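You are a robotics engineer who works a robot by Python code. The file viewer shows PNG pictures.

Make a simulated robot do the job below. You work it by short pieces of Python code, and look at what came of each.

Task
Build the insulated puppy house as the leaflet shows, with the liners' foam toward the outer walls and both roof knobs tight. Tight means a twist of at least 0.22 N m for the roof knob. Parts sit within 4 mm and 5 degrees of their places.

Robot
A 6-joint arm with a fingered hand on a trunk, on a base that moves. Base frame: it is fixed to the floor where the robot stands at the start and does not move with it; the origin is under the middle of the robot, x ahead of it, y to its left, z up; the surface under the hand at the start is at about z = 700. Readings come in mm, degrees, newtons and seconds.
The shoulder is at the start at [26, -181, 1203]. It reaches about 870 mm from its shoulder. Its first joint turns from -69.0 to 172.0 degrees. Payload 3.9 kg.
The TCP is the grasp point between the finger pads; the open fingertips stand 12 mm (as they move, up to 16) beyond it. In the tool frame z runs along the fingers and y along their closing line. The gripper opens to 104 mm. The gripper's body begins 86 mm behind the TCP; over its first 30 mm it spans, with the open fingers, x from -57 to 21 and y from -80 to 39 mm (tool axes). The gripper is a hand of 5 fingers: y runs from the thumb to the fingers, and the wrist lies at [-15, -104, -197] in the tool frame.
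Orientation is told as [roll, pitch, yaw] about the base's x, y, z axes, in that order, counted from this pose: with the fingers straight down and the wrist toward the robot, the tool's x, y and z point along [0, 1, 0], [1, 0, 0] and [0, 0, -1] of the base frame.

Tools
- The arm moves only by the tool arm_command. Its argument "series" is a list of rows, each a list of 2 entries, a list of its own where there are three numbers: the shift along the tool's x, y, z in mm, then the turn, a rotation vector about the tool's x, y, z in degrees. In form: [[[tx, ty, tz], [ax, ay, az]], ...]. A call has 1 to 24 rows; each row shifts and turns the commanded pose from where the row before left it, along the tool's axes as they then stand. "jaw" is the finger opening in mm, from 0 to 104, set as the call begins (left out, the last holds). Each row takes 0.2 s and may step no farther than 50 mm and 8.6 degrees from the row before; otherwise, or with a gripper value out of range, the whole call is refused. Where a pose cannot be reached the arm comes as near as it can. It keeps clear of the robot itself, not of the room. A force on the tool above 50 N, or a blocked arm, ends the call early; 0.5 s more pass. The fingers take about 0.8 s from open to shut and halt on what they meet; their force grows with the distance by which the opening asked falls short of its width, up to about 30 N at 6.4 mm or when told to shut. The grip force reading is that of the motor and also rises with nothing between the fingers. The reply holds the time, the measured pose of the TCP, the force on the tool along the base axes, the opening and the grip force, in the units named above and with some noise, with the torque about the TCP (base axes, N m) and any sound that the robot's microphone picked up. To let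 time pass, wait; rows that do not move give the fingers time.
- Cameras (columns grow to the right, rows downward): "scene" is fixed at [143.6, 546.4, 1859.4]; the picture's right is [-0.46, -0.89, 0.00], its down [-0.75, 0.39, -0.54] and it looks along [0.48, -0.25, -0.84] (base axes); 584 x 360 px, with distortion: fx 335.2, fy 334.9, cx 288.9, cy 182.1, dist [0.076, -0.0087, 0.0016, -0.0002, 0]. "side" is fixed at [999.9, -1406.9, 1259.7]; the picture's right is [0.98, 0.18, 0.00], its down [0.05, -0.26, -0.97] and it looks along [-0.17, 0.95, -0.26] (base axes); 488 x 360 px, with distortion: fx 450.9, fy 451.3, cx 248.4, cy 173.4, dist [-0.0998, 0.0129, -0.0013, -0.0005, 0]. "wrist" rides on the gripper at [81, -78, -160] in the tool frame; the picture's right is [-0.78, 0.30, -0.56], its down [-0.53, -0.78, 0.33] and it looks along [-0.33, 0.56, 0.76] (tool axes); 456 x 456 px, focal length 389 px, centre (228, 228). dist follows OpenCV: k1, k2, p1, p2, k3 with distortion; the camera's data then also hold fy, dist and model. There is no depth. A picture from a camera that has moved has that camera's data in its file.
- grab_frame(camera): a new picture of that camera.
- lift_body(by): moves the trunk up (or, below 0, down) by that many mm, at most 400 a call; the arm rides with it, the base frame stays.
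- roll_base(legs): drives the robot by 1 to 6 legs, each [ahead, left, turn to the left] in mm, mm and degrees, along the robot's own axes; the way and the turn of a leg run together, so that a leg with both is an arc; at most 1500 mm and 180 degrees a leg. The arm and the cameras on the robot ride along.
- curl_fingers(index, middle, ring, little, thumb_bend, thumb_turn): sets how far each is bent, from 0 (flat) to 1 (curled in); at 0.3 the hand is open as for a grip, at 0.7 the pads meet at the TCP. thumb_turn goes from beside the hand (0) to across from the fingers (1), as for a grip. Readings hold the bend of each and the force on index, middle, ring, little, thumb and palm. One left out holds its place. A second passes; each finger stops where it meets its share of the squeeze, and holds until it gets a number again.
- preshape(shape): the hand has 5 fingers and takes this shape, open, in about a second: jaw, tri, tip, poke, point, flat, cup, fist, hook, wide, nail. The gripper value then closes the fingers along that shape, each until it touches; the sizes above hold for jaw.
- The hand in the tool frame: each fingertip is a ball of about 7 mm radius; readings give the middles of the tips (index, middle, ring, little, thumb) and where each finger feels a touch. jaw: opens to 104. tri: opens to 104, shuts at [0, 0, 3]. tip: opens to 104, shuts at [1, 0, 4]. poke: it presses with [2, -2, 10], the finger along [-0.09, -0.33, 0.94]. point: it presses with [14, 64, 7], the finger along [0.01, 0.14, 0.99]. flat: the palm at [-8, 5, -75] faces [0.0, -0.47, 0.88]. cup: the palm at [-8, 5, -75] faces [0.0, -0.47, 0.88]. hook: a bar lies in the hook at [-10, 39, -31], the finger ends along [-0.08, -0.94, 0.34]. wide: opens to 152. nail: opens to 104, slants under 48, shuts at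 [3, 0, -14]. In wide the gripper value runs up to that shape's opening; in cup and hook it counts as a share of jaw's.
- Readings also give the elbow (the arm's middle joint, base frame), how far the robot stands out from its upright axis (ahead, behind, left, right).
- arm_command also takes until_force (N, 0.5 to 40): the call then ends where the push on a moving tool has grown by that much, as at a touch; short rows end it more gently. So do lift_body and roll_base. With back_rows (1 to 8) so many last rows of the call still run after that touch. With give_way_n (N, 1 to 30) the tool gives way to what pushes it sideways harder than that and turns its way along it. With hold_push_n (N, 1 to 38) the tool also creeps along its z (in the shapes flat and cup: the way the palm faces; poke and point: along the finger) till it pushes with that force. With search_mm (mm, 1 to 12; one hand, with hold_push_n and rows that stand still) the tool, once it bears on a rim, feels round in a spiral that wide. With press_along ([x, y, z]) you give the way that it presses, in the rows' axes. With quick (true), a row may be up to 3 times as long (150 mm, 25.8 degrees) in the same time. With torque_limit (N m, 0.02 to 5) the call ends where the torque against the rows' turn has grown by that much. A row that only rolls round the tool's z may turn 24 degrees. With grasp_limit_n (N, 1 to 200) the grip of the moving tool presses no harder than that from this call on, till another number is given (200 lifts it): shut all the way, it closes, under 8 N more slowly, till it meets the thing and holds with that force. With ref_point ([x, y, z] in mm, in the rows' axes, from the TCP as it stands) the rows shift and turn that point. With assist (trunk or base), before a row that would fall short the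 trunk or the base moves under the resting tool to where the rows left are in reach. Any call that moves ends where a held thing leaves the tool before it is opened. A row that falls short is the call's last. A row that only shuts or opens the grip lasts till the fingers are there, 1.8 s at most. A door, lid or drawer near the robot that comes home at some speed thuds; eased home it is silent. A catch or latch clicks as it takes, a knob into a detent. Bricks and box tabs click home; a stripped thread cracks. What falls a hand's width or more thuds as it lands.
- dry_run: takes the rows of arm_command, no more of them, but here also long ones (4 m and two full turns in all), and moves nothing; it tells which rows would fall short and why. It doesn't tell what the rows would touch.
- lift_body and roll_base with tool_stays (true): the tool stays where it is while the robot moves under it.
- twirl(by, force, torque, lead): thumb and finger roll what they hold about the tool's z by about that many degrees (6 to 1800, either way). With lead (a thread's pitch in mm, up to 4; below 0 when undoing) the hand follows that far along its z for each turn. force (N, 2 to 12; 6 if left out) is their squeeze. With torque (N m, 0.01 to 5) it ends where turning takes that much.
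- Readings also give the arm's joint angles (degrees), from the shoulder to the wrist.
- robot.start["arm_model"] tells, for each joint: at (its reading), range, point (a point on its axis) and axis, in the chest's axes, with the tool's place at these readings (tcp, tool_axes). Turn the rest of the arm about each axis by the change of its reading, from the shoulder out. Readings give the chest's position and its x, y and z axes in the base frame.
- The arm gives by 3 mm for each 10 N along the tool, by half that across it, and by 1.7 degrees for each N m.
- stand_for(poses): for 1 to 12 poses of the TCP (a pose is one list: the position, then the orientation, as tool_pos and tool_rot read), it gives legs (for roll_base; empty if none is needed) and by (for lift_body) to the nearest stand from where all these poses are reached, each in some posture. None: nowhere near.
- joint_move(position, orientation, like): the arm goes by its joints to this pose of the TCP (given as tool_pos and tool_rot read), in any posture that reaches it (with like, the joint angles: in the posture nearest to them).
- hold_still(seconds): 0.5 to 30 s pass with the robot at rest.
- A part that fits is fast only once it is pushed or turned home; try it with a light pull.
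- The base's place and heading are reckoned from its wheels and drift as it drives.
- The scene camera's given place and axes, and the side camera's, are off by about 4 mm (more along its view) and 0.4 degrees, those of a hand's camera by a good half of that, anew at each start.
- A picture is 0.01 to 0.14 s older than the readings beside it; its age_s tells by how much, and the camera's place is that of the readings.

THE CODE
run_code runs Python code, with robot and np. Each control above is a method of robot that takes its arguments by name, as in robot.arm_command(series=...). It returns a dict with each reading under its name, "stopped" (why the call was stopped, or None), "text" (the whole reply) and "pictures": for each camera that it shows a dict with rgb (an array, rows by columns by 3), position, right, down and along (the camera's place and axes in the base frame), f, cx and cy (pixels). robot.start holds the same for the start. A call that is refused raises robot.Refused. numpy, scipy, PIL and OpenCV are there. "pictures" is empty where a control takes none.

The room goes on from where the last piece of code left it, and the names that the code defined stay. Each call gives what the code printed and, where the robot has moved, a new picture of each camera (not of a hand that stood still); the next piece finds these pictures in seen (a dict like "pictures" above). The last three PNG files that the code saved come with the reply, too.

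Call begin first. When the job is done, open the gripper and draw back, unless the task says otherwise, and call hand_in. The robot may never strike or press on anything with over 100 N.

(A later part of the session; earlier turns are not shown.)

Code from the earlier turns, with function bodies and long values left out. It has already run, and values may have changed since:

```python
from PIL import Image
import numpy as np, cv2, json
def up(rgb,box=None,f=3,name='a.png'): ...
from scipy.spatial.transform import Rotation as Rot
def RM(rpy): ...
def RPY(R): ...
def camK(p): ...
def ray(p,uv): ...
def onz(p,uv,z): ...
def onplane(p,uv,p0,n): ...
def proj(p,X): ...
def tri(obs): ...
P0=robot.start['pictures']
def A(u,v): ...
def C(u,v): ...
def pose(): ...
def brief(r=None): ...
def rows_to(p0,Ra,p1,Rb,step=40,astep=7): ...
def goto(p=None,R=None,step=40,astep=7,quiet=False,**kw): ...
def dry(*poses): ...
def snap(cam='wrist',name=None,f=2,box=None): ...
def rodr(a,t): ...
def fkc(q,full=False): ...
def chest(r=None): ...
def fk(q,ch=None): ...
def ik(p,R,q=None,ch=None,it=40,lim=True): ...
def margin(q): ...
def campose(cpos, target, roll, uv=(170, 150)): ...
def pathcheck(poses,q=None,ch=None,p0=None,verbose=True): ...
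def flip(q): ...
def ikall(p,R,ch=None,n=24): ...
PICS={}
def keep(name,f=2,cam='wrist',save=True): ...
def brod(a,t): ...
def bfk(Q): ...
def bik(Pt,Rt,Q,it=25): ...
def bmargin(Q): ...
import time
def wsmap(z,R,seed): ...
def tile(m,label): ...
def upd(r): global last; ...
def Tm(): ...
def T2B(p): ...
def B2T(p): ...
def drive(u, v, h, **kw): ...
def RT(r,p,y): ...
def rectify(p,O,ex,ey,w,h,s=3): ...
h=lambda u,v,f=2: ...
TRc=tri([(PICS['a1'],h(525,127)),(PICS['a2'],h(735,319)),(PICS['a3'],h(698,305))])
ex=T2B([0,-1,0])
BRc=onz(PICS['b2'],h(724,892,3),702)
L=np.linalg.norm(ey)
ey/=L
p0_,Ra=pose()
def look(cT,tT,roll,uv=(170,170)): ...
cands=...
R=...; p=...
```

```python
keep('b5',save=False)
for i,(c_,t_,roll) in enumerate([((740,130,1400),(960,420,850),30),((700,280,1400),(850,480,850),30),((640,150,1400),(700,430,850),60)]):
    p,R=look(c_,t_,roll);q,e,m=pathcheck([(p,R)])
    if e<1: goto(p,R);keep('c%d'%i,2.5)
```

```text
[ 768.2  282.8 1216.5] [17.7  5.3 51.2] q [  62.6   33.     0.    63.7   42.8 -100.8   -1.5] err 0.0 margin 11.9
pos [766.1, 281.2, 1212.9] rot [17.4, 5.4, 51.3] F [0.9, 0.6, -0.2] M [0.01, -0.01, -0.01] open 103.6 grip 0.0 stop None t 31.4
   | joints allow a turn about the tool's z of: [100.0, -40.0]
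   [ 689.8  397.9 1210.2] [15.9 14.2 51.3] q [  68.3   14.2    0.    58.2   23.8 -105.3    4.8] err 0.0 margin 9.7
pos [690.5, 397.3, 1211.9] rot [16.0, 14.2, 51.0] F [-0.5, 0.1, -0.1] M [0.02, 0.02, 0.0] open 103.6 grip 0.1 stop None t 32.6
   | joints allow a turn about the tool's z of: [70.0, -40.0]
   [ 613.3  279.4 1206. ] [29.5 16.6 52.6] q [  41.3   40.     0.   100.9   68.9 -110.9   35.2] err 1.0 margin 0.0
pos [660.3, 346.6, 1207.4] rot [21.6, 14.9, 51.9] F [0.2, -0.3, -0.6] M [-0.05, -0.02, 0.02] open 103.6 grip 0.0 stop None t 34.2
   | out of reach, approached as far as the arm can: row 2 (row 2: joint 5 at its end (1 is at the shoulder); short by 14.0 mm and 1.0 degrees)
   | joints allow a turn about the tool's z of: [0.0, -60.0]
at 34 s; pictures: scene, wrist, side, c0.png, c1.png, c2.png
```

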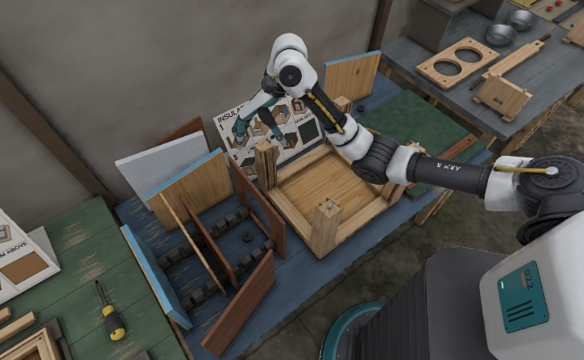

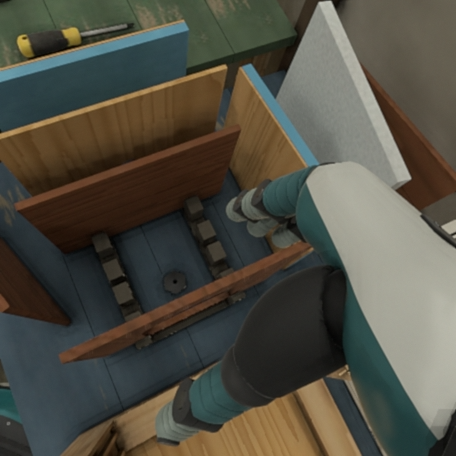

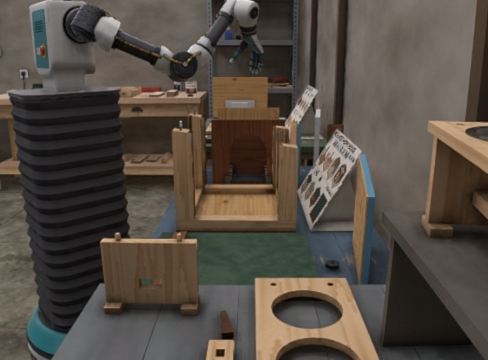

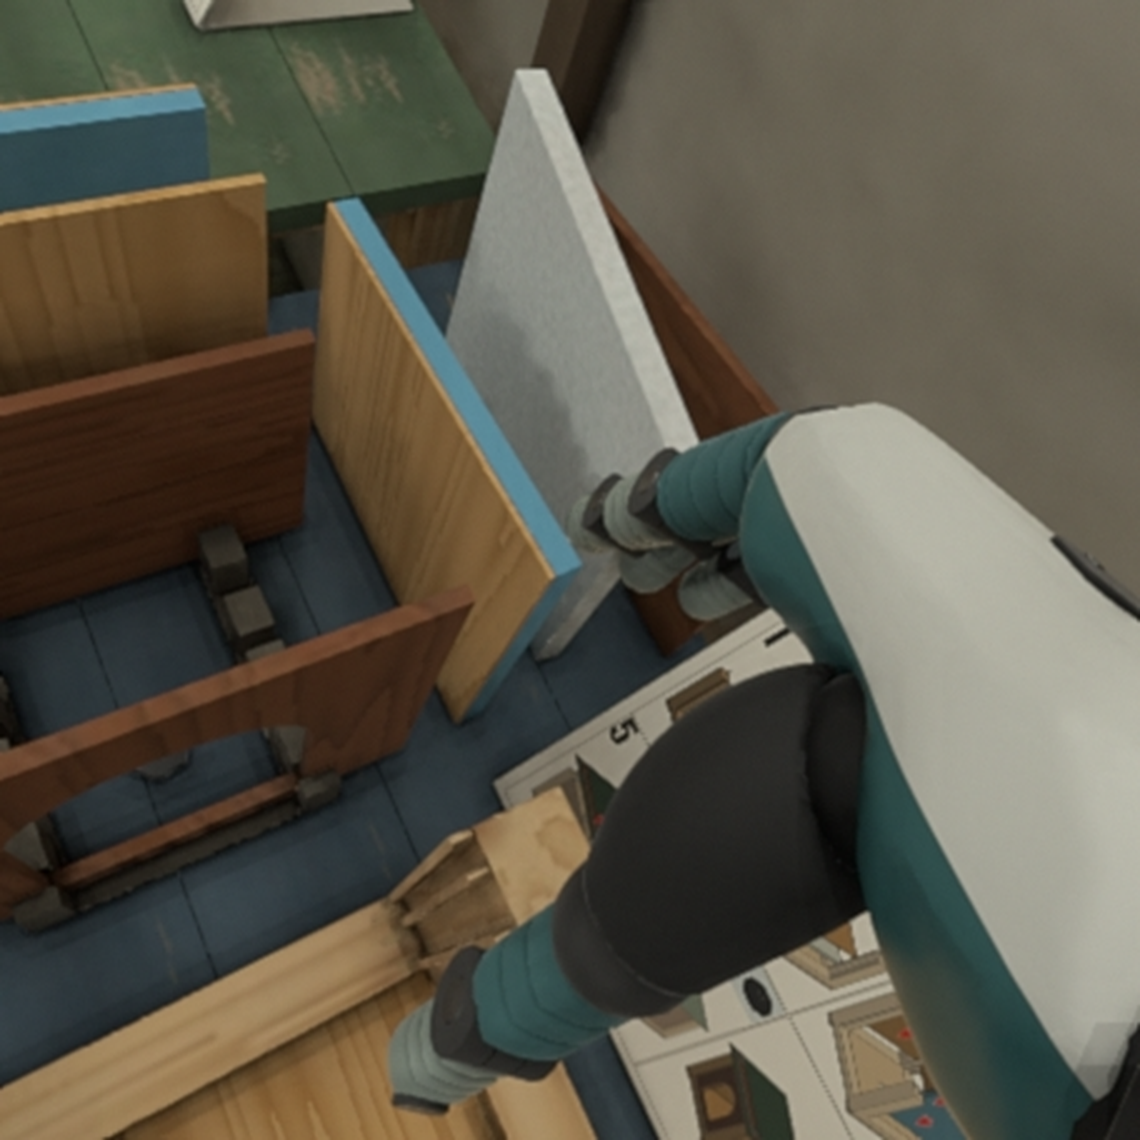

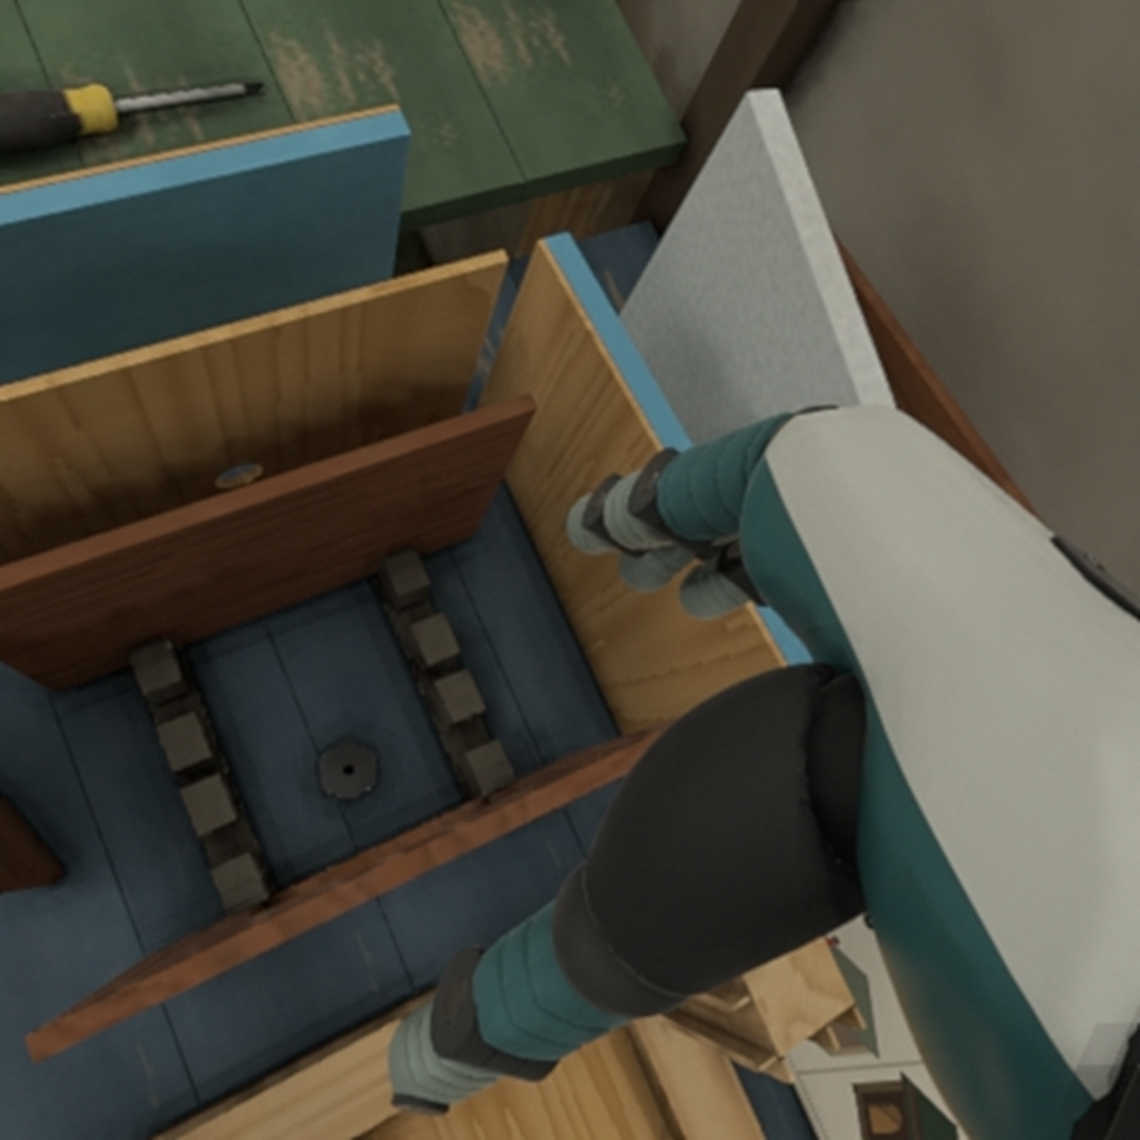

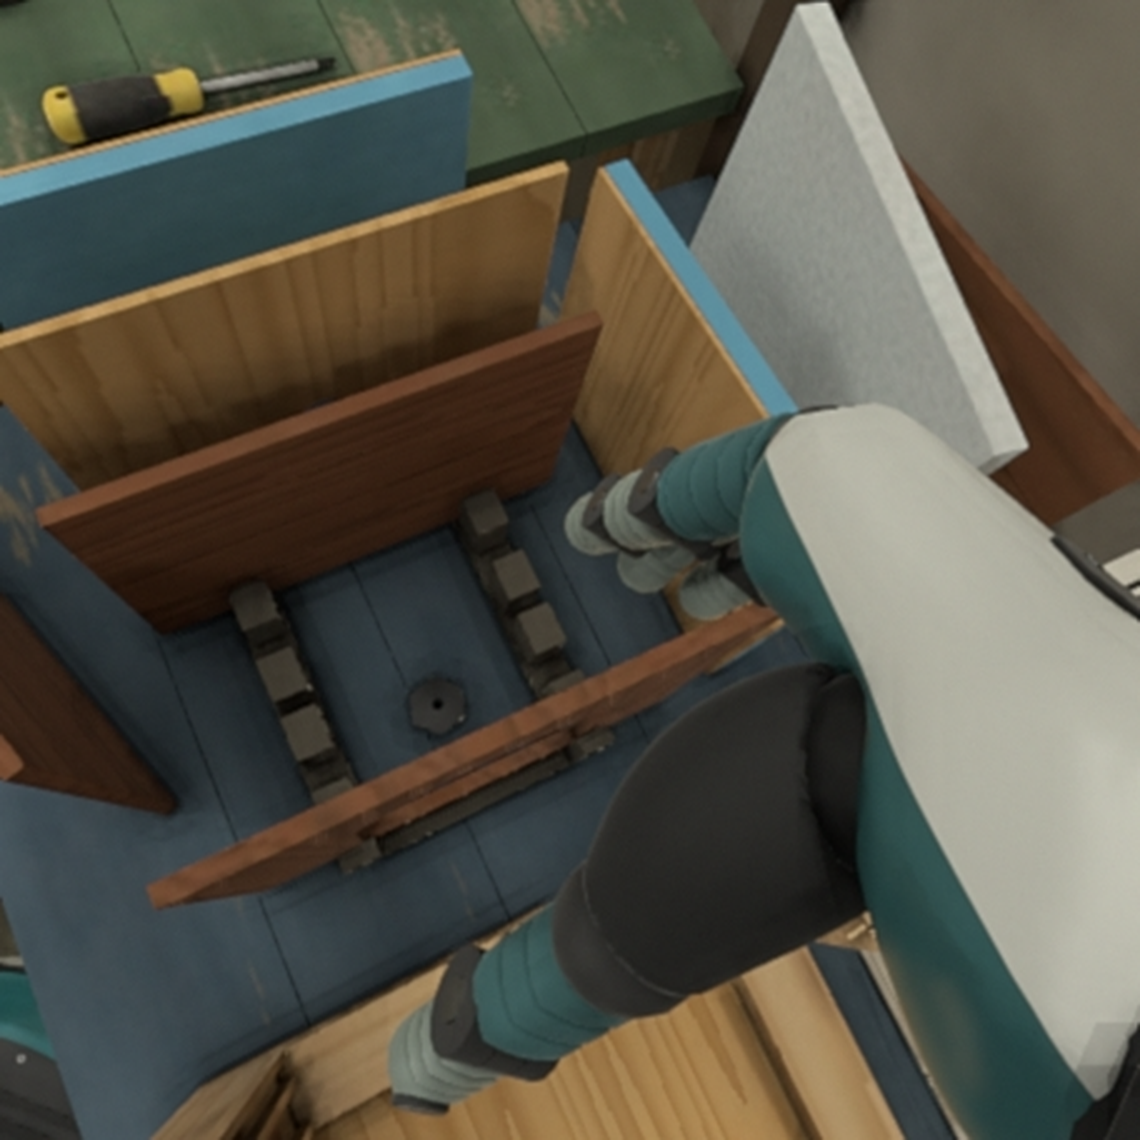

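```python
def trylook(c_,t_,rolls=(0,20,40,60,-20,80),uv=(150,170),minz=1100,go=True,name=None,f=2.5,save=True):
    best=None
    for roll in rolls:
        p,R=look(c_,t_,roll,uv);q,e,m=pathcheck([(p,R)],verbose=False)
        c,Rc=chest();el=c+Rc@fkc(q,True)[2][2]
        if e<1 and p[2]>=minz and el[2]>1125 and (best is None or m>best[0]): best=(m,p,R,roll,el)
    if best is None: print('no pose',c_,t_);return None
    print('look',c_,'roll',best[3],'margin',round(best[0]),'tcp',B2T(best[1]),'elbow',B2T(best[4]))
    if go:
        r=goto(best[1],best[2],quiet=True)
        if r['stopped'] or 'out of reach' in r['text']: brief()
        if name: return keep(name,f,save=save)
trylook((780,100,1300),(850,140,900),name='d0',minz=1090)
trylook((620,-30,1400),(690,-30,750),name='d1',uv=(160,190))
trylook((560,90,1330),(530,150,1000),name='d2')
```

```text
look (780, 100, 1300) roll 80 margin 2 tcp [ 744.3   94.4 1107.8] elbow [ 463.   -94.7 1159.3]
no pose (620, -30, 1400) (690, -30, 750)
look (560, 90, 1330) roll 80 margin 6 tcp [ 563.5   54.3 1137.8] elbow [ 449.9 -210.3 1217.5]
at 41 s; pictures: scene, wrist, side, d0.png, d2.png
```

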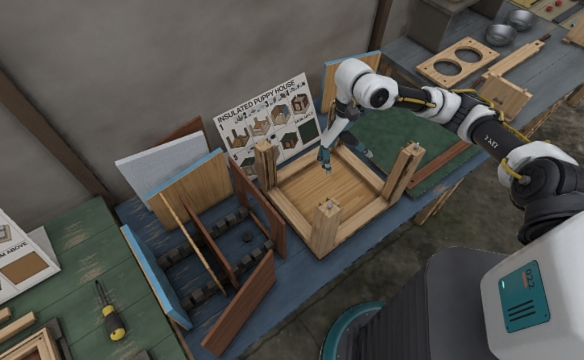

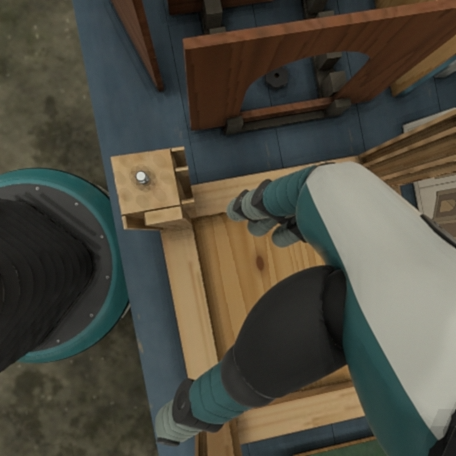

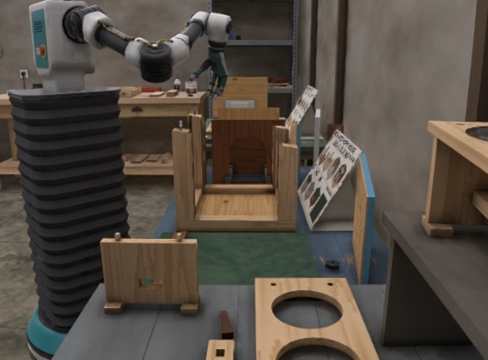

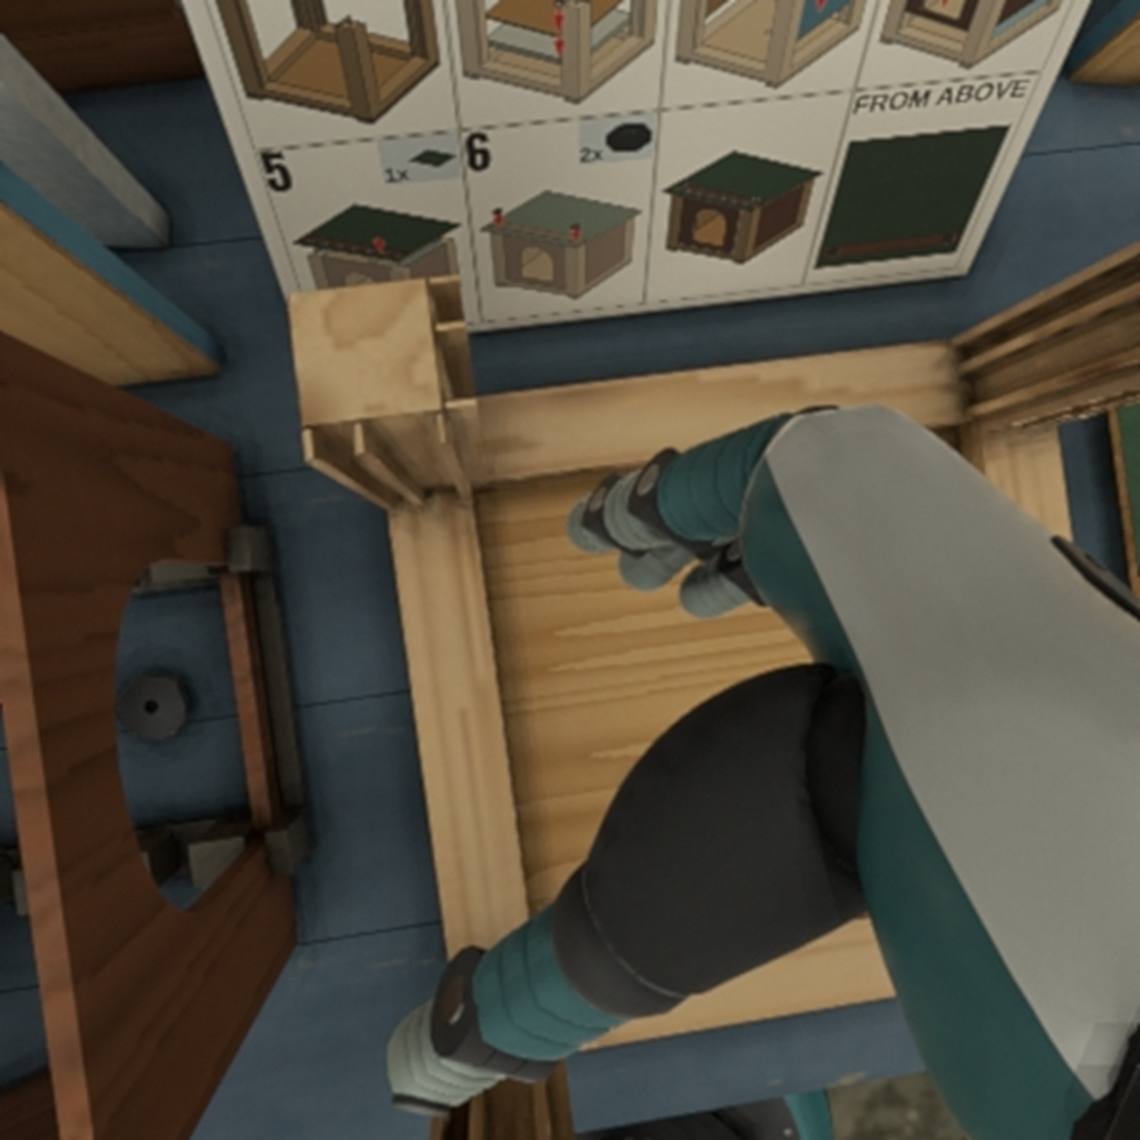

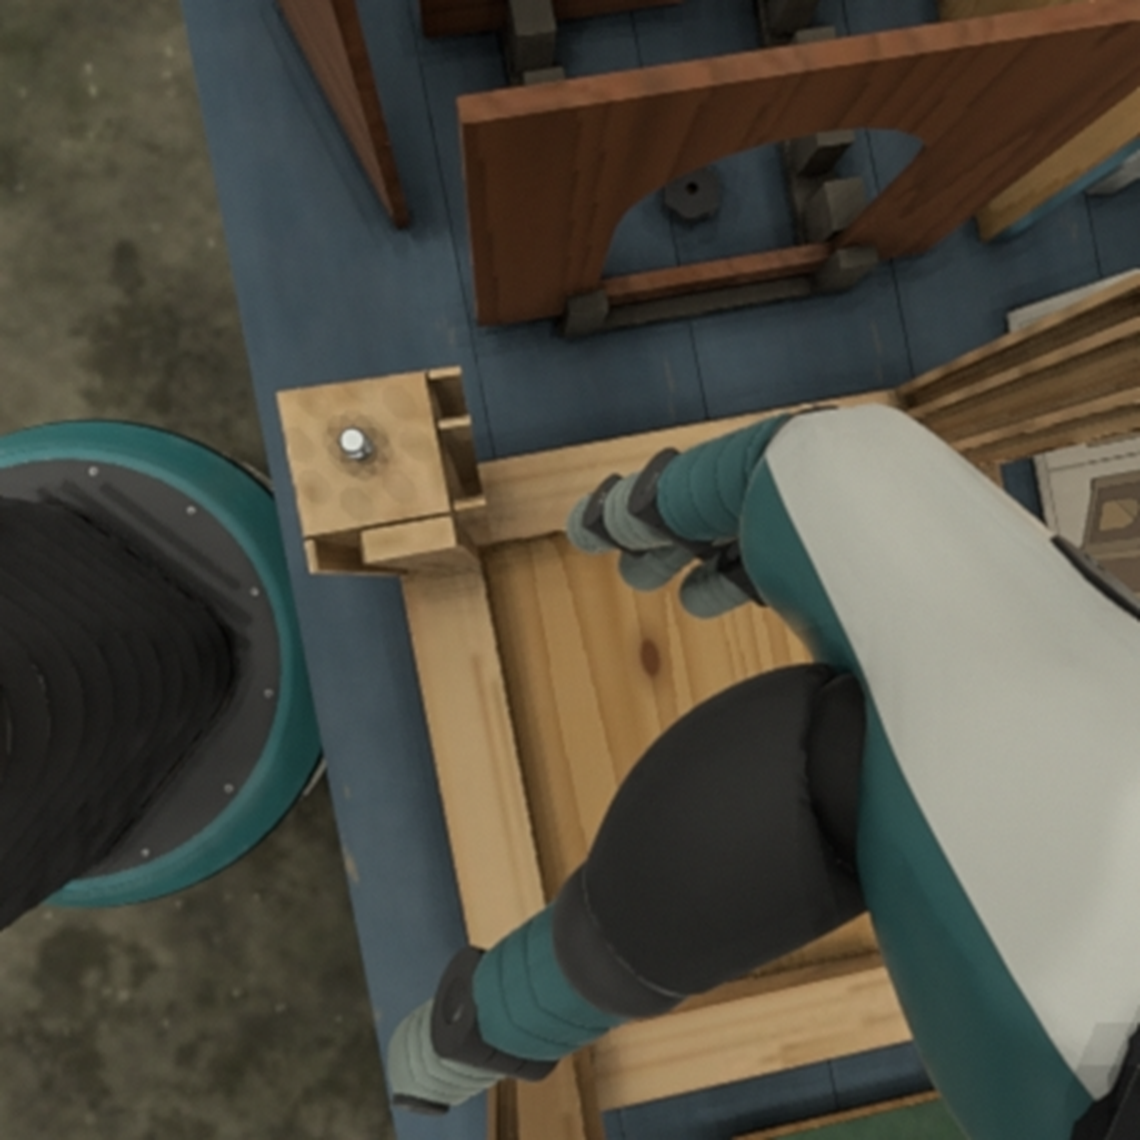

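```python
trylook((600,-120,1340),(530,-200,1000),name='d3',uv=(140,200))
trylook((760,-150,1310),(850,-200,900),name='d4',minz=1090)
trylook((640,-250,1380),(700,-450,700),name='d5',uv=(170,200))
```

```text
no pose (600, -120, 1340) (530, -200, 1000)
no pose (760, -150, 1310) (850, -200, 900)
no pose (640, -250, 1380) (700, -450, 700)
at 41 s; pictures: none, as the robot has not moved
```

```python
def O(n,u,v,f=2.5): return (PICS[n],h(u,v,f))
def tt(name,*obs):
    X,e=tri(obs);print(name,B2T(X),e);return B2T(X)
tt('BL post back-left',O('d0',290,296),O('c0',558,787),O('c1',820,945))
tt('BL post front-left',O('d0',303,427),O('c0',474,828),O('a3',92,192,2))
tt('BL post front-right',O('d0',441,410),O('c1',790,1046))
tt('BL post back-right',O('d0',426,281),O('c1',853,1003))
tt('foam far-front',O('c0',517,70),O('c1',748,91),O('c2',797,5))
tt('foam far-back',O('c0',546,71),O('c1',779,90),O('c2',829,3))
tt('linA far-front',O('c0',329,205),O('c1',538,242),O('c2',599,167))
tt('linA far-back',O('c0',358,198),O('c1',568,233),O('c2',628,159))
tt('floor back',O('c0',265,182),O('c1',507,259),O('c2',568,170))
tt('backwall back',O('c0',314,343),O('c1',536,409),O('c2',602,323))
tt('backliner back',O('c0',205,106),O('c1',409,133),O('c2',471,74))
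tt('door front',O('c1',33,1061),O('c2',157,909),O('d2',464,123))
tt('knob',O('c1',349,769),O('c2',438,704),O('d0',151,707),O('d2',692,188))
def zz(name,o,z): print(name,B2T(onz(*o,z)))
zz('linA near bottom',O('d0',218,372),700);zz('linA near bottom',O('c0',457,723),700);zz('linA near bottom',O('d2',985,241),700)
zz('foam near bottom',O('d0',168,246),700);zz('foam near bottom',O('c0',537,660),700)
zz('wall2 near bottom',O('c0',665,657),700)
zz('wall1 near bottom',O('d2',400,229),700);zz('wall1 near bottom',O('c2',170,814),700)
```

```text
BL post back-left [ 868.7  153.  1007.2] [2.2 2.9 3.4]
BL post front-left [832.1 159.5 991.2] [3.7 4.  7.6]
BL post front-right [838.7 115.3 982.9] [3.7 3.7]
BL post back-right [880.6 112.8 973.3] [0.5 0.5]
foam far-front [1058.   546.7  993.9] [1.1 0.8 1.6]
foam far-back [1075.1  540.8  995.7] [1.3 0.5 1.2]
linA far-front [935.  531.4 929.9] [1.2 1.3 2.5]
linA far-back [952.7 529.2 933. ] [0.9 0.8 1.6]
floor back [ 878.3  486.3 1006.2] [0.8 0.6 1.2]
backwall back [885.9 436.8 935.6] [1.  1.  1.8]
backliner back [890.  610.7 938.9] [0.6 1.1 1.7]
door front [581.7 255.3 981.1] [0.3 1.1 0.9]
knob [735.6 318.  705.6] [1.4 1.  2.1 2.2]
linA near bottom [927.8 252.8 700. ]
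linA near bottom [927.  250.3 700. ]
linA near bottom [924.6 247.  700. ]
foam near bottom [1006.9  270.3  700. ]
foam near bottom [1005.6  269.2  700. ]
wall2 near bottom [1104.4  229.1  700. ]
wall1 near bottom [543.9 325.9 700. ]
wall1 near bottom [545.2 330.9 700. ]
at 41 s; pictures: none, as the robot has not moved
```

```python
from scipy.optimize import least_squares
from scipy.sparse import lil_matrix
HM=np.ones((456,456),np.uint8)*255
cv2.fillPoly(HM,[np.array([[220,205],[235,185],[262,172],[310,155],[360,155],[456,225],[456,456],[365,456],[338,378],[255,412],[220,440],[175,452],[148,445],[150,410],[182,372],[215,355],[245,300],[285,268],[300,258],[272,255],[240,240],[222,222]])],0)
sift=cv2.SIFT_create(contrastThreshold=0.012,edgeThreshold=8)
def feats(p):
    if 'kp' not in p:
        g=cv2.cvtColor(np.asarray(p['rgb']).astype(np.uint8),cv2.COLOR_RGB2GRAY)
        g=cv2.resize(g,None,fx=2,fy=2,interpolation=cv2.INTER_CUBIC)
        m=cv2.resize(p.get('mask',HM),None,fx=2,fy=2,interpolation=cv2.INTER_NEAREST)
        k,d=sift.detectAndCompute(g,m)
        sel=[i for i,x in enumerate(k) if x.size>3.0]
        p['kp']=(np.array([k[i].pt for i in sel])+.25)/2-.5;d=d[sel];d=np.sqrt(d/d.sum(1,keepdims=True));p['de']=d
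    return p['kp'],p['de']
def rays(p,uv):
    K,d,Rc,c=camK(p);n=cv2.undistortPoints(np.array(uv,float).reshape(-1,1,2),K,d).reshape(-1,2)
    v=np.c_[n,np.ones(len(n))]@Rc;return c,v/np.linalg.norm(v,axis=1,keepdims=True)
def match(a,b,tol=12):
    ka,da=feats(a);kb,db=feats(b);S=da@db.T
    j=S.argmax(1);i=np.arange(len(ka));d=np.sqrt(np.maximum(2-2*np.sort(S,1)[:,-2:],0))
    ok=(S.argmax(0)[j]==i)&(d[:,1]<0.8*d[:,0]);i=i[ok];j=j[ok]
    if len(i)==0: return i,j
    ca,va=rays(a,ka[i]);cb,vb=rays(b,kb[j]);n=np.cross(va,vb);nn=np.linalg.norm(n,axis=1)
    dist=np.abs(n@(cb-ca))/nn;ta=np.einsum('ij,ij->i',np.cross(cb-ca,vb),n)/nn**2
    X=ca+va*ta[:,None];ok=(dist<tol)&(ta>120)&(ta<1100)&(X[:,2]>650)
    return i[ok],j[ok]
names=[n for n in PICS];t=time.time();MT={}
for a in range(len(names)):
    for b in range(a+1,len(names)):
        i,j=match(PICS[names[a]],PICS[names[b]])
        if len(i)>=8: MT[a,b]=(i,j)
print(time.time()-t,{(names[a],names[b]):len(v[0]) for (a,b),v in MT.items()})
```

```text
6.181594610214233 {('s0', 'a0'): 61, ('s0', 'a1'): 57, ('s0', 'a2'): 36, ('s0', 'a3'): 19, ('a0', 'a1'): 87, ('a0', 'a2'): 27, ('a0', 'a3'): 32, ('a0', 'b2'): 32, ('a0', 'b3'): 37, ('a1', 'a2'): 203, ('a1', 'a3'): 163, ('a1', 'b1'): 71, ('a1', 'b2'): 99, ('a1', 'b3'): 103, ('a1', 'b4'): 29, ('a1', 'b5'): 90, ('a1', 'c0'): 19, ('a1', 'd0'): 38, ('a2', 'a3'): 411, ('a2', 'b0'): 45, ('a2', 'b1'): 46, ('a2', 'b2'): 149, ('a2', 'b3'): 89, ('a2', 'b4'): 105, ('a2', 'b5'): 71, ('a2', 'c0'): 26, ('a2', 'd0'): 84, ('a2', 'd2'): 14, ('a3', 'b0'): 65, ('a3', 'b1'): 44, ('a3', 'b2'): 130, ('a3', 'b3'): 56, ('a3', 'b4'): 66, ('a3', 'b5'): 34, ('a3', 'c0'): 29, ('a3', 'c2'): 14, ('a3', 'd0'): 74, ('b0', 'b1'): 100, ('b0', 'b4'): 65, ('b0', 'b5'): 92, ('b0', 'c0'): 42, ('b0', 'c1'): 71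, ('b0', 'c2'): 87, ('b0', 'd0'): 17, ('b1', 'b2'): 257, ('b1', 'b3'): 114, ('b1', 'b4'): 289, ('b1', 'b5'): 434, ('b1', 'c0'): 46, ('b1', 'd0'): 173, ('b1', 'd2'): 8, ('b2', 'b3'): 244, ('b2', 'b4'): 295, ('b2', 'b5'): 180, ('b2', 'c0'): 33, ('b2', 'd0'): 157, ('b3', 'b4'): 69, ('b3', 'b5'): 86, ('b3', 'c0'): 17, ('b3', 'd0'): 60, ('b4', 'b5'): 270, ('b4', 'c0'): 26, ('b4', 'd0'): 159, ('b5', 'c0'): 54, ('b5', 'd0'): 174, ('c0', 'c1'): 56, ('c0', 'c2'): 38, ('c0', 'd0'): 90, ('c0', 'd2'): 10, ('c1', 'c2'): 117, ('c1', 'd0'): 13, ('d0', 'd2'): 19}
at 41 s; pictures: none, as the robot has not moved
```

```python
def tracks(names,MT):
    par={}
    def fd(x):
        while par.setdefault(x,x)!=x: par[x]=par[par[x]];x=par[x]
        return x
    for (a,b),(i,j) in MT.items():
        for x,y in zip(i,j): par[fd((a,x))]=fd((b,y))
    G={}
    for x in list(par): G.setdefault(fd(x),[]).append(x)
    return [g for g in G.values() if len({a for a,_ in g})==len(g)]
TR=tracks(names,MT);print(len(TR))
for n in names: PICS[n]['stand']=0 if n[0] in 'sa' else 1
def Rz(d): return rodr([0,0,1],np.radians(d))
def rv(v): return Rot.from_rotvec(np.array(v,float),degrees=True).as_matrix()
def BA(names,TR,nst,sp=0.7,sr=0.1):
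    ci=np.array([a for g in TR for a,_ in g]);ti=np.array([t for t,g in enumerate(TR) for _ in g]);uv=np.array([PICS[names[a]]['kp'][k] for g in TR for a,k in g])
    Rc0=np.array([camK(PICS[n])[2] for n in names]);c0=np.array([PICS[n]['position'] for n in names],float);st=np.array([PICS[n]['stand'] for n in names]);bs=np.array([list(PICS[n]['base'][:2])+[0] for n in names])
    w=np.ones(len(ci))
    def cams(x):
        m=x[:7];S=np.vstack([np.zeros(3),x[7:7+3*(nst-1)].reshape(-1,3)]);D=x[7+3*(nst-1):].reshape(-1,6)
        Rc=Rot.from_rotvec(m[3:6]+D[:,3:],degrees=True).as_matrix()@Rc0;c=c0+np.einsum('nji,nj->ni',Rc0,m[:3]+D[:,:3])
        Rs=Rot.from_euler('z',S[st,2:3],degrees=True).as_matrix()
        c=np.einsum('nij,nj->ni',Rs,c-bs)+bs+np.c_[S[st,:2],np.zeros(len(st))];Rc=Rc@Rs.transpose(0,2,1)
        return c,Rc,389.2+m[6],m,S,D
    def res(x,full=False):
        c,Rc,f,m,S,D=cams(x);n=np.c_[(uv-227.5)/f,np.ones(len(uv))];v=np.einsum('nji,nj->ni',Rc[ci],n);v/=np.linalg.norm(v,axis=1,keepdims=True)
        M=(np.eye(3)-v[:,:,None]*v[:,None,:]);Aa=np.zeros((len(TR),3,3));b=np.zeros((len(TR),3));np.add.at(Aa,ti,M);np.add.at(b,ti,np.einsum('nij,nj->ni',M,c[ci]))
        X=np.linalg.solve(Aa+1e-9*np.eye(3),b[...,None])[...,0];Cc=np.einsum('nij,nj->ni',Rc[ci],X[ti]-c[ci]);e=Cc[:,:2]/Cc[:,2:]*f+227.5-uv
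        if full: return e,X
        return np.r_[(e*w[:,None]).ravel()/0.4,m[:3]/2.5,m[3:6]/.25,m[6]/0.5,(D/np.array([sp]*3+[sr]*3)).ravel()]
    x=np.zeros(7+3*(nst-1)+6*len(names))
    for thr in (6,2,1,0.6):
        e,X=res(x,True);en=np.linalg.norm(e,axis=1);mx=np.zeros(len(TR));np.maximum.at(mx,ti,en);w=1/(1+(mx[ti]/thr)**2)
        x=least_squares(res,x,max_nfev=6).x
    e,X=res(x,True);print('median err',np.median(np.linalg.norm(e,axis=1)))
    return cams(x),X
t=time.time();(cB,RB,fB,mB,SBA,DB),XB=BA(names,TR,2);np.set_printoptions(precision=2);print(time.time()-t,mB,SBA);print(DB)
```

```text
2119
median err 0.19035149633784815
8.305706024169922 [ 0.06 -2.36 -5.74  0.03 -0.17  0.06 -0.19] [[0.   0.   0.  ]
 [2.42 0.52 1.39]]
[[ 0.33 -0.05 -0.39 -0.06 -0.01  0.02]
 [-0.17 -0.13 -0.08 -0.07  0.05  0.1 ]
 [ 0.25  0.63  0.07  0.1   0.01 -0.03]
 [-0.49 -0.13  0.12 -0.04 -0.03 -0.03]
 [ 0.12 -0.34  0.35  0.02 -0.04 -0.03]
 [ 0.17  0.92 -0.18 -0.02  0.04  0.  ]
 [-0.29  0.18  0.44  0.07  0.08  0.02]
 [-0.29  0.71 -0.09  0.01  0.07 -0.  ]
 [-0.07 -0.1  -0.22  0.02  0.06 -0.01]
 [-0.34 -0.99  0.37 -0.01 -0.04 -0.02]
 [ 0.2  -0.01 -0.57 -0.06 -0.05  0.07]
 [ 0.09 -0.38 -0.44 -0.05 -0.11 -0.02]
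 [-0.03 -0.72 -0.42  0.03  0.02 -0.04]
 [ 0.1   0.36  1.36  0.05 -0.04  0.01]
 [ 0.5  -0.38 -0.53  0.03 -0.02 -0.02]
 [-0.06  0.24 -0.25 -0.01 -0.01 -0.02]]
at 41 s; pictures: none, as the robot has not moved
```

```python
TH=9.7;TM=Tm()
MOUNT=mB.copy()
def mkcam(p,c,Rc):
    q=dict(p);q.update(position=c,right=Rc[0],down=Rc[1],along=Rc[2]);return q
KF={}
for i,n in enumerate(names):
    KF[n]=mkcam(PICS[n],TM.T@cB[i],RB[i]@TM);KF[n].update(f=fB,cx=227.5,cy=227.5)
def fixcam(p):
    K,d,Rc,c=camK(p);q=mkcam(p,TM.T@c,Rc@TM);q['cx']=p['cx']-.5;q['cy']=p['cy']-.5;return q
KF['scene']=fixcam(P0['scene']);KF['side']=fixcam(P0['side'])
bs=np.array(list(PICS['b0']['base'][:2])+[0]);Rs=Rz(SBA[1,2])
OD=[TM.T@Rs,TM.T@(bs+np.r_[SBA[1,:2],0]-Rs@bs)]
def O(n,u,v,f=2.5): return (KF[n],h(u,v,f))
def tt(name,*obs):
    X,e=tri(obs);print(name,X,e);return X
def zz(name,o,z): X=onz(*o,z);print(name,X);return X
np.set_printoptions(precision=1)
tt('BL post back-left',O('d0',290,296),O('c0',558,787),O('a3',146,168,2))
tt('BL post front-left',O('d0',303,427),O('c0',474,828),O('a3',92,192,2))
tt('BL post front-right',O('d0',441,410),O('c1',790,1046),O('a3',153,224,2))
tt('BL post back-right',O('d0',426,281),O('c1',853,1003),O('a3',203,201,2))
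tt('foam far-front',O('c0',517,70),O('c1',748,91),O('c2',797,5))
tt('linA far-front',O('c0',329,205),O('c1',538,242),O('c2',599,167))
tt('floor back',O('c0',265,182),O('c1',507,259),O('c2',568,170))
tt('backwall back',O('c0',314,343),O('c1',536,409),O('c2',602,323))
tt('backliner back',O('c0',205,106),O('c1',409,133),O('c2',471,74))
tt('door front',O('c1',33,1061),O('c2',157,909),O('d2',464,123))
tt('knob',O('c1',349,769),O('c2',438,704),O('d0',151,707),O('d2',692,188))
tt('studR',O('s0',83,150,1),O('a2',128,712,2))
for uv in [(277,393),(425,372),(451,513),(305,538)]: zz('FL top',O('d2',*uv),1035)
zz('studL',O('d2',351,441),1060)
for uv in [(25,711),(148,637),(217,738),(100,820)]: zz('FR top',O('a2',*uv,2),1035)
XT=XB@TM;print(np.histogram(XT[(XT[:,2]>680)&(XT[:,2]<780),2],bins=np.arange(680,781,4)))
```

```text
BL post back-left [885.4 175.7 975.4] [0.6 1.  1.5]
BL post front-left [840.2 176.4 980.1] [0.2 0.9 0.8]
BL post front-right [842.6 131.8 982.2] [2.9 4.  1.4]
BL post back-right [885.6 129.9 975.8] [0.9 0.5 1.4]
foam far-front [1052.4  571.5  997.7] [0.2 0.3 0.2]
linA far-front [929.  552.8 933.2] [0.5 0.7 1.2]
floor back [ 872.6  506.3 1010.2] [0.2 0.2 0.3]
backwall back [881.7 456.5 939.3] [0.4 0.3 0.6]
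backliner back [881.8 631.4 942.1] [0.5 0.4 0.3]
door front [581.4 267.1 989.6] [0.8 0.3 0.6]
knob [733.7 331.8 714.4] [0.4 0.3 0.6 0.4]
studR [ 531.  -200.2 1053.2] [0.1 0.1]
FL top [ 508.7  173.  1035. ]
FL top [ 553.9  171.8 1035. ]
FL top [ 553.9  127.7 1035. ]
FL top [ 508.9  128.  1035. ]
studL [ 531.   150.7 1060. ]
FR top [ 507.4 -178.7 1035. ]
FR top [ 552.6 -179.3 1035. ]
FR top [ 553.1 -224.8 1035. ]
FR top [ 508.7 -223.5 1035. ]
(array([  4,   5,   0,  10,  17,  18,  11,  33,  40, 114,  60,  36,  29,  31,  30,  36,  45,  36,  35,  29,  21,  30,  24,  12,  22]), array([680, 684, 688, 692, 696, 700, 704, 708, 712, 716, 720, 724, 728, 732, 736, 740, 744, 748, 752, 756, 760, 764, 768, 772, 776, 780]))
at 41 s; pictures: none, as the robot has not moved
```

```python
from scipy.ndimage import map_coordinates, gaussian_filter
EDG=[(0,1),(1,2),(2,3),(3,0),(4,5),(5,6),(6,7),(7,4),(0,4),(1,5),(2,6),(3,7)]
FAC=[(0,3,1),(4,5,7),(0,1,4),(1,2,5),(2,3,6),(3,0,7)]
def box(x0,x1,y0,y1,z0,z1,z1b=None):
    if x0>x1: x0,x1=x1,x0; z1,z1b=(z1b if z1b is not None else z1),z1
    if y0>y1: y0,y1=y1,y0
    z1b=z1 if z1b is None else z1b
    return np.array([[x0,y0,z0],[x1,y0,z0],[x1,y1,z0],[x0,y1,z0],[x0,y0,z1],[x1,y0,z1b],[x1,y1,z1b],[x0,y1,z1]],float)
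def planes(V):
    n=np.array([np.cross(V[b]-V[a],V[c]-V[a]) for a,b,c in FAC]);n/=np.linalg.norm(n,axis=1,keepdims=True)
    d=np.array([n[i]@V[f[0]] for i,f in enumerate(FAC)]);s=np.sign(d-n@V.mean(0));return n*s[:,None],d*s
def hidden(c,X,solids,eps=0.3):
    hid=np.zeros(len(X),bool);D=X-c
    for V in solids:
        n,d=planes(V);d=d-eps;den=D@n.T;num=d-n@c
        with np.errstate(divide='ignore',invalid='ignore'): t=num/den
        t0=np.where(den<0,t,-np.inf).max(1);t1=np.where(den>0,t,np.inf).min(1)
        hid|=(t0<t1)&(t0<1)&(t1>0)
    return hid
def fproj(p,X):
    K,d,Rc,c=camK(p);Cc=(X-c)@Rc.T
    x=Cc[:,0]/Cc[:,2];y=Cc[:,1]/Cc[:,2];r2=x*x+y*y;k=1+d[0]*r2+d[1]*r2*r2
    xd=x*k+2*d[2]*x*y+d[3]*(r2+2*x*x);yd=y*k+d[2]*(r2+2*y*y)+2*d[3]*x*y
    o=np.c_[K[0,0]*xd+K[0,2],K[1,1]*yd+K[1,2]];o[(Cc[:,2]<20)|(r2>2)]=-1e4;return o
def samples(p,solids,occ=(),ds=6,concave=False,usemask=True):
    I=[];Tt=[]
    for si,V in enumerate(solids):
        for a,b in EDG:
            L=np.linalg.norm(V[a]-V[b]);n=max(1,int(L/ds))
            for t_ in (np.arange(n)+.5)/n: I.append((si,a,b));Tt.append(t_)
    I=np.array(I);Tt=np.array(Tt)[:,None];S=np.array(solids)
    X=S[I[:,0],I[:,1]]*(1-Tt)+S[I[:,0],I[:,2]]*Tt;uv=fproj(p,X);H_,W_=p['rgb'].shape[:2]
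    ok=(uv[:,0]>4)&(uv[:,0]<W_-5)&(uv[:,1]>4)&(uv[:,1]<H_-5)
    if W_==456 and usemask: ok[ok]&=p.get('mask',HM)[uv[ok,1].astype(int),uv[ok,0].astype(int)]>0
    ok[ok]&=~hidden(np.array(p['position']),X[ok],list(solids)+list(occ))
    if not concave:
        for si,V in enumerate(solids):
            n,d=planes(V);ok&=~(((X@n.T-d).max(1)<0.3)&(I[:,0]!=si))
    return I[ok],Tt[ok],X[ok],uv[ok]
def overlay(p,solids,name=None,occ=(),f=2.5,box_=None,pts=None,col=(255,0,0),usemask=True):
    im=np.array(Image.fromarray(np.asarray(p['rgb']).astype(np.uint8)).resize((int(p['rgb'].shape[1]*f),int(p['rgb'].shape[0]*f)),Image.BICUBIC))
    if len(solids):
        for u,v in samples(p,solids,occ,ds=3,concave=True,usemask=usemask)[3]: cv2.circle(im,(int(((u+.5)*f-.5)*16),int(((v+.5)*f-.5)*16)),12,col,-1,cv2.LINE_AA,4)
    if pts is not None:
        for u,v in fproj(p,np.atleast_2d(np.array(pts,float))):
            if abs(u)<2000: cv2.drawMarker(im,(int(round((u+.5)*f-.5)),int(round((v+.5)*f-.5))),(0,255,0),cv2.MARKER_CROSS,12,1)
    if box_: im=im[int(box_[1]*f):int(box_[3]*f),int(box_[0]*f):int(box_[2]*f)]
    if name: Image.fromarray(im).save(name)
    return im
def findedges(p,solids,occ,Rr,ds=5,thr=3.0,concave=False):
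    I,Tt,X,uv=samples(p,solids,occ,ds,concave);S=np.array(solids)
    if len(I)==0: return None
    dX=S[I[:,0],I[:,2]]-S[I[:,0],I[:,1]];dX/=np.linalg.norm(dX,axis=1,keepdims=True)
    tg=fproj(p,X+dX)-uv;tg/=np.linalg.norm(tg,axis=1,keepdims=True)+1e-9;nr=np.c_[-tg[:,1],tg[:,0]]
    if 'g' not in p: p['g']=gaussian_filter(np.asarray(p['rgb']).astype(float),(0.5,0.5,0))
    ss=np.arange(-Rr-1,Rr+1.01,0.25);pr=0
    for o in (-1.5,0,1.5):
        xy=uv[:,None]+ss[None,:,None]*nr[:,None]+o*tg[:,None]
        pr=pr+np.stack([map_coordinates(p['g'][...,k],[xy[...,1],xy[...,0]],order=1,mode='nearest') for k in range(3)],-1)/3
    g=np.linalg.norm(pr[:,4:]-pr[:,:-4],axis=2);s2=ss[2:-2]
    pk=np.zeros_like(g,bool);pk[:,1:-1]=(g[:,1:-1]>=g[:,:-2])&(g[:,1:-1]>g[:,2:])
    sc_=np.where(pk&(g>thr),np.sqrt(g)*np.exp(-(s2/Rr)**2*0.7),0);k=sc_.argmax(1);ii=np.arange(len(k));ok=sc_[ii,k]>0
    k=np.clip(k,1,g.shape[1]-2);a,b,c=g[ii,k-1],g[ii,k],g[ii,k+1];off=s2[k]+0.25*np.clip(0.5*(a-c)/(a-2*b+c-1e-9),-1,1)
    w=np.minimum(1,b/15)
    return I[ok],Tt[ok],(uv+off[:,None]*nr)[ok],nr[ok],w[ok]
def camadj(p,d):
    K,_,Rc,c=camK(p);return mkcam(p,c+d[:3],Rc@rv(d[3:]).T)
def edgefit(model,par,free,pics,occ=(),radii=(5,3,2,1.5),sig=None,camsig=None,verbose=True,concave=False,ds=5):
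    # model(par)->solids ; free: names ; camsig: {index:(mm,deg)}
    par=dict(par);x0=np.array([par[k] for k in free],float);camsig=camsig or {};ck=list(camsig)
    sg=np.array([(sig or {}).get(k,20) for k in free]);x=np.r_[x0,np.zeros(6*len(ck))]
    for p in pics:
        if 'g' not in p: p['g']=gaussian_filter(np.asarray(p['rgb']).astype(float),(0.5,0.5,0))
    def un(x):
        q=dict(par);q.update(zip(free,x));ps=list(pics)
        for j,i in enumerate(ck): ps[i]=camadj(pics[i],x[len(free)+6*j:len(free)+6*j+6])
        return q,ps
    for Rr in radii:
        q,ps=un(x);sol=model(q);E=[findedges(p,sol,occ,Rr,ds,concave=concave) for p in ps]
        def res(x,full=False):
            q,ps=un(x);S=np.array(model(q));out=[]
            for p,e in zip(ps,E):
                if e is None: out.append(np.zeros(0));continue
                I,Tt,m,nr,w=e;X=S[I[:,0],I[:,1]]*(1-Tt)+S[I[:,0],I[:,2]]*Tt
                out.append(((fproj(p,X)-m)*nr).sum(1)*(1 if full else w))
            if full: return out
            r_=np.concatenate(out);sc_=max(0.35,Rr/5);r_=np.sign(r_)*np.sqrt(np.log1p((r_/sc_)**2))*0.6
            return np.r_[r_,(x[:len(free)]-x0)/sg,np.concatenate([x[len(free)+6*j:len(free)+6*j+6]/np.repeat(camsig[i],3) for j,i in enumerate(ck)]+[[]])]
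        sol_=least_squares(res,x,max_nfev=12,diff_step=None,x_scale='jac');x=sol_.x
    q,ps=un(x);sd=np.sqrt(np.diag(np.linalg.pinv(sol_.jac.T@sol_.jac)))
    if verbose:
        print(' '.join('%s=%.2f(%.1f)'%(k,q[k],s_) for k,s_ in zip(free,sd)))
        print('  n/med:',[(len(r_),round(float(np.median(np.abs(r_))),2)) for r_ in res(x,True) if len(r_)])
    return q,ps
def house(P):
    a=P['a'];U_=P['Lu']/2;V_=P['Lv']/2;zr=P['zr'];S=[]
    top=lambda x:P['zt']-P['sl']/100*(x+U_-a/2)
    for su in(-1,1):
        S.append(box(su*U_,su*(U_-a),-V_+a,V_-a,P['zb'],zr))
        S.append(box(-U_+a,U_-a,su*V_,su*(V_-a),P['zb'],zr))
        for sv in(-1,1):
            x0,x1=su*U_,su*(U_-a);S.append(box(x0,x1,sv*V_,sv*(V_-a),P['zb'],top(x0),top(x1)))
            t=P['t'];d=P['d'];offs=[(0,t),(t+P['g1'],2*t+P['g1']),(a-t,a)]
            for o0,o1 in offs: S.append(box(x1,x1-su*d,sv*(V_-o0),sv*(V_-o1),zr,top(x1-su*d/2)-P['dz']))
            if su<0: offs=[(0,t),(t+P['g1'],a)]
            for o0,o1 in offs: S.append(box(su*(U_-o0),su*(U_-o1),sv*(V_-a),sv*(V_-a-d),zr,top(su*(U_-(o0+o1)/2))-P['dz']))
    S.append(box(-U_+a,U_-a,-V_+a,V_-a,P['zb'],P['zf']))
    R=Rz(P['yaw']);return [V@R.T+[P['cx'],P['cy'],0] for V in S]
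HP=dict(cx=697,cy=-24.5,yaw=0.2,Lu=378,Lv=397,a=45,zr=745,zb=710,zf=720,zt=1035,sl=17,t=3,d=10,g1=12,dz=1)
overlay(KF['d0'],house(HP),'a.png');overlay(KF['a3'],house(HP),'b.png');overlay(KF['d2'],house(HP),'c.png');None
```

```text
at 41 s; pictures: a.png, b.png, c.png
```

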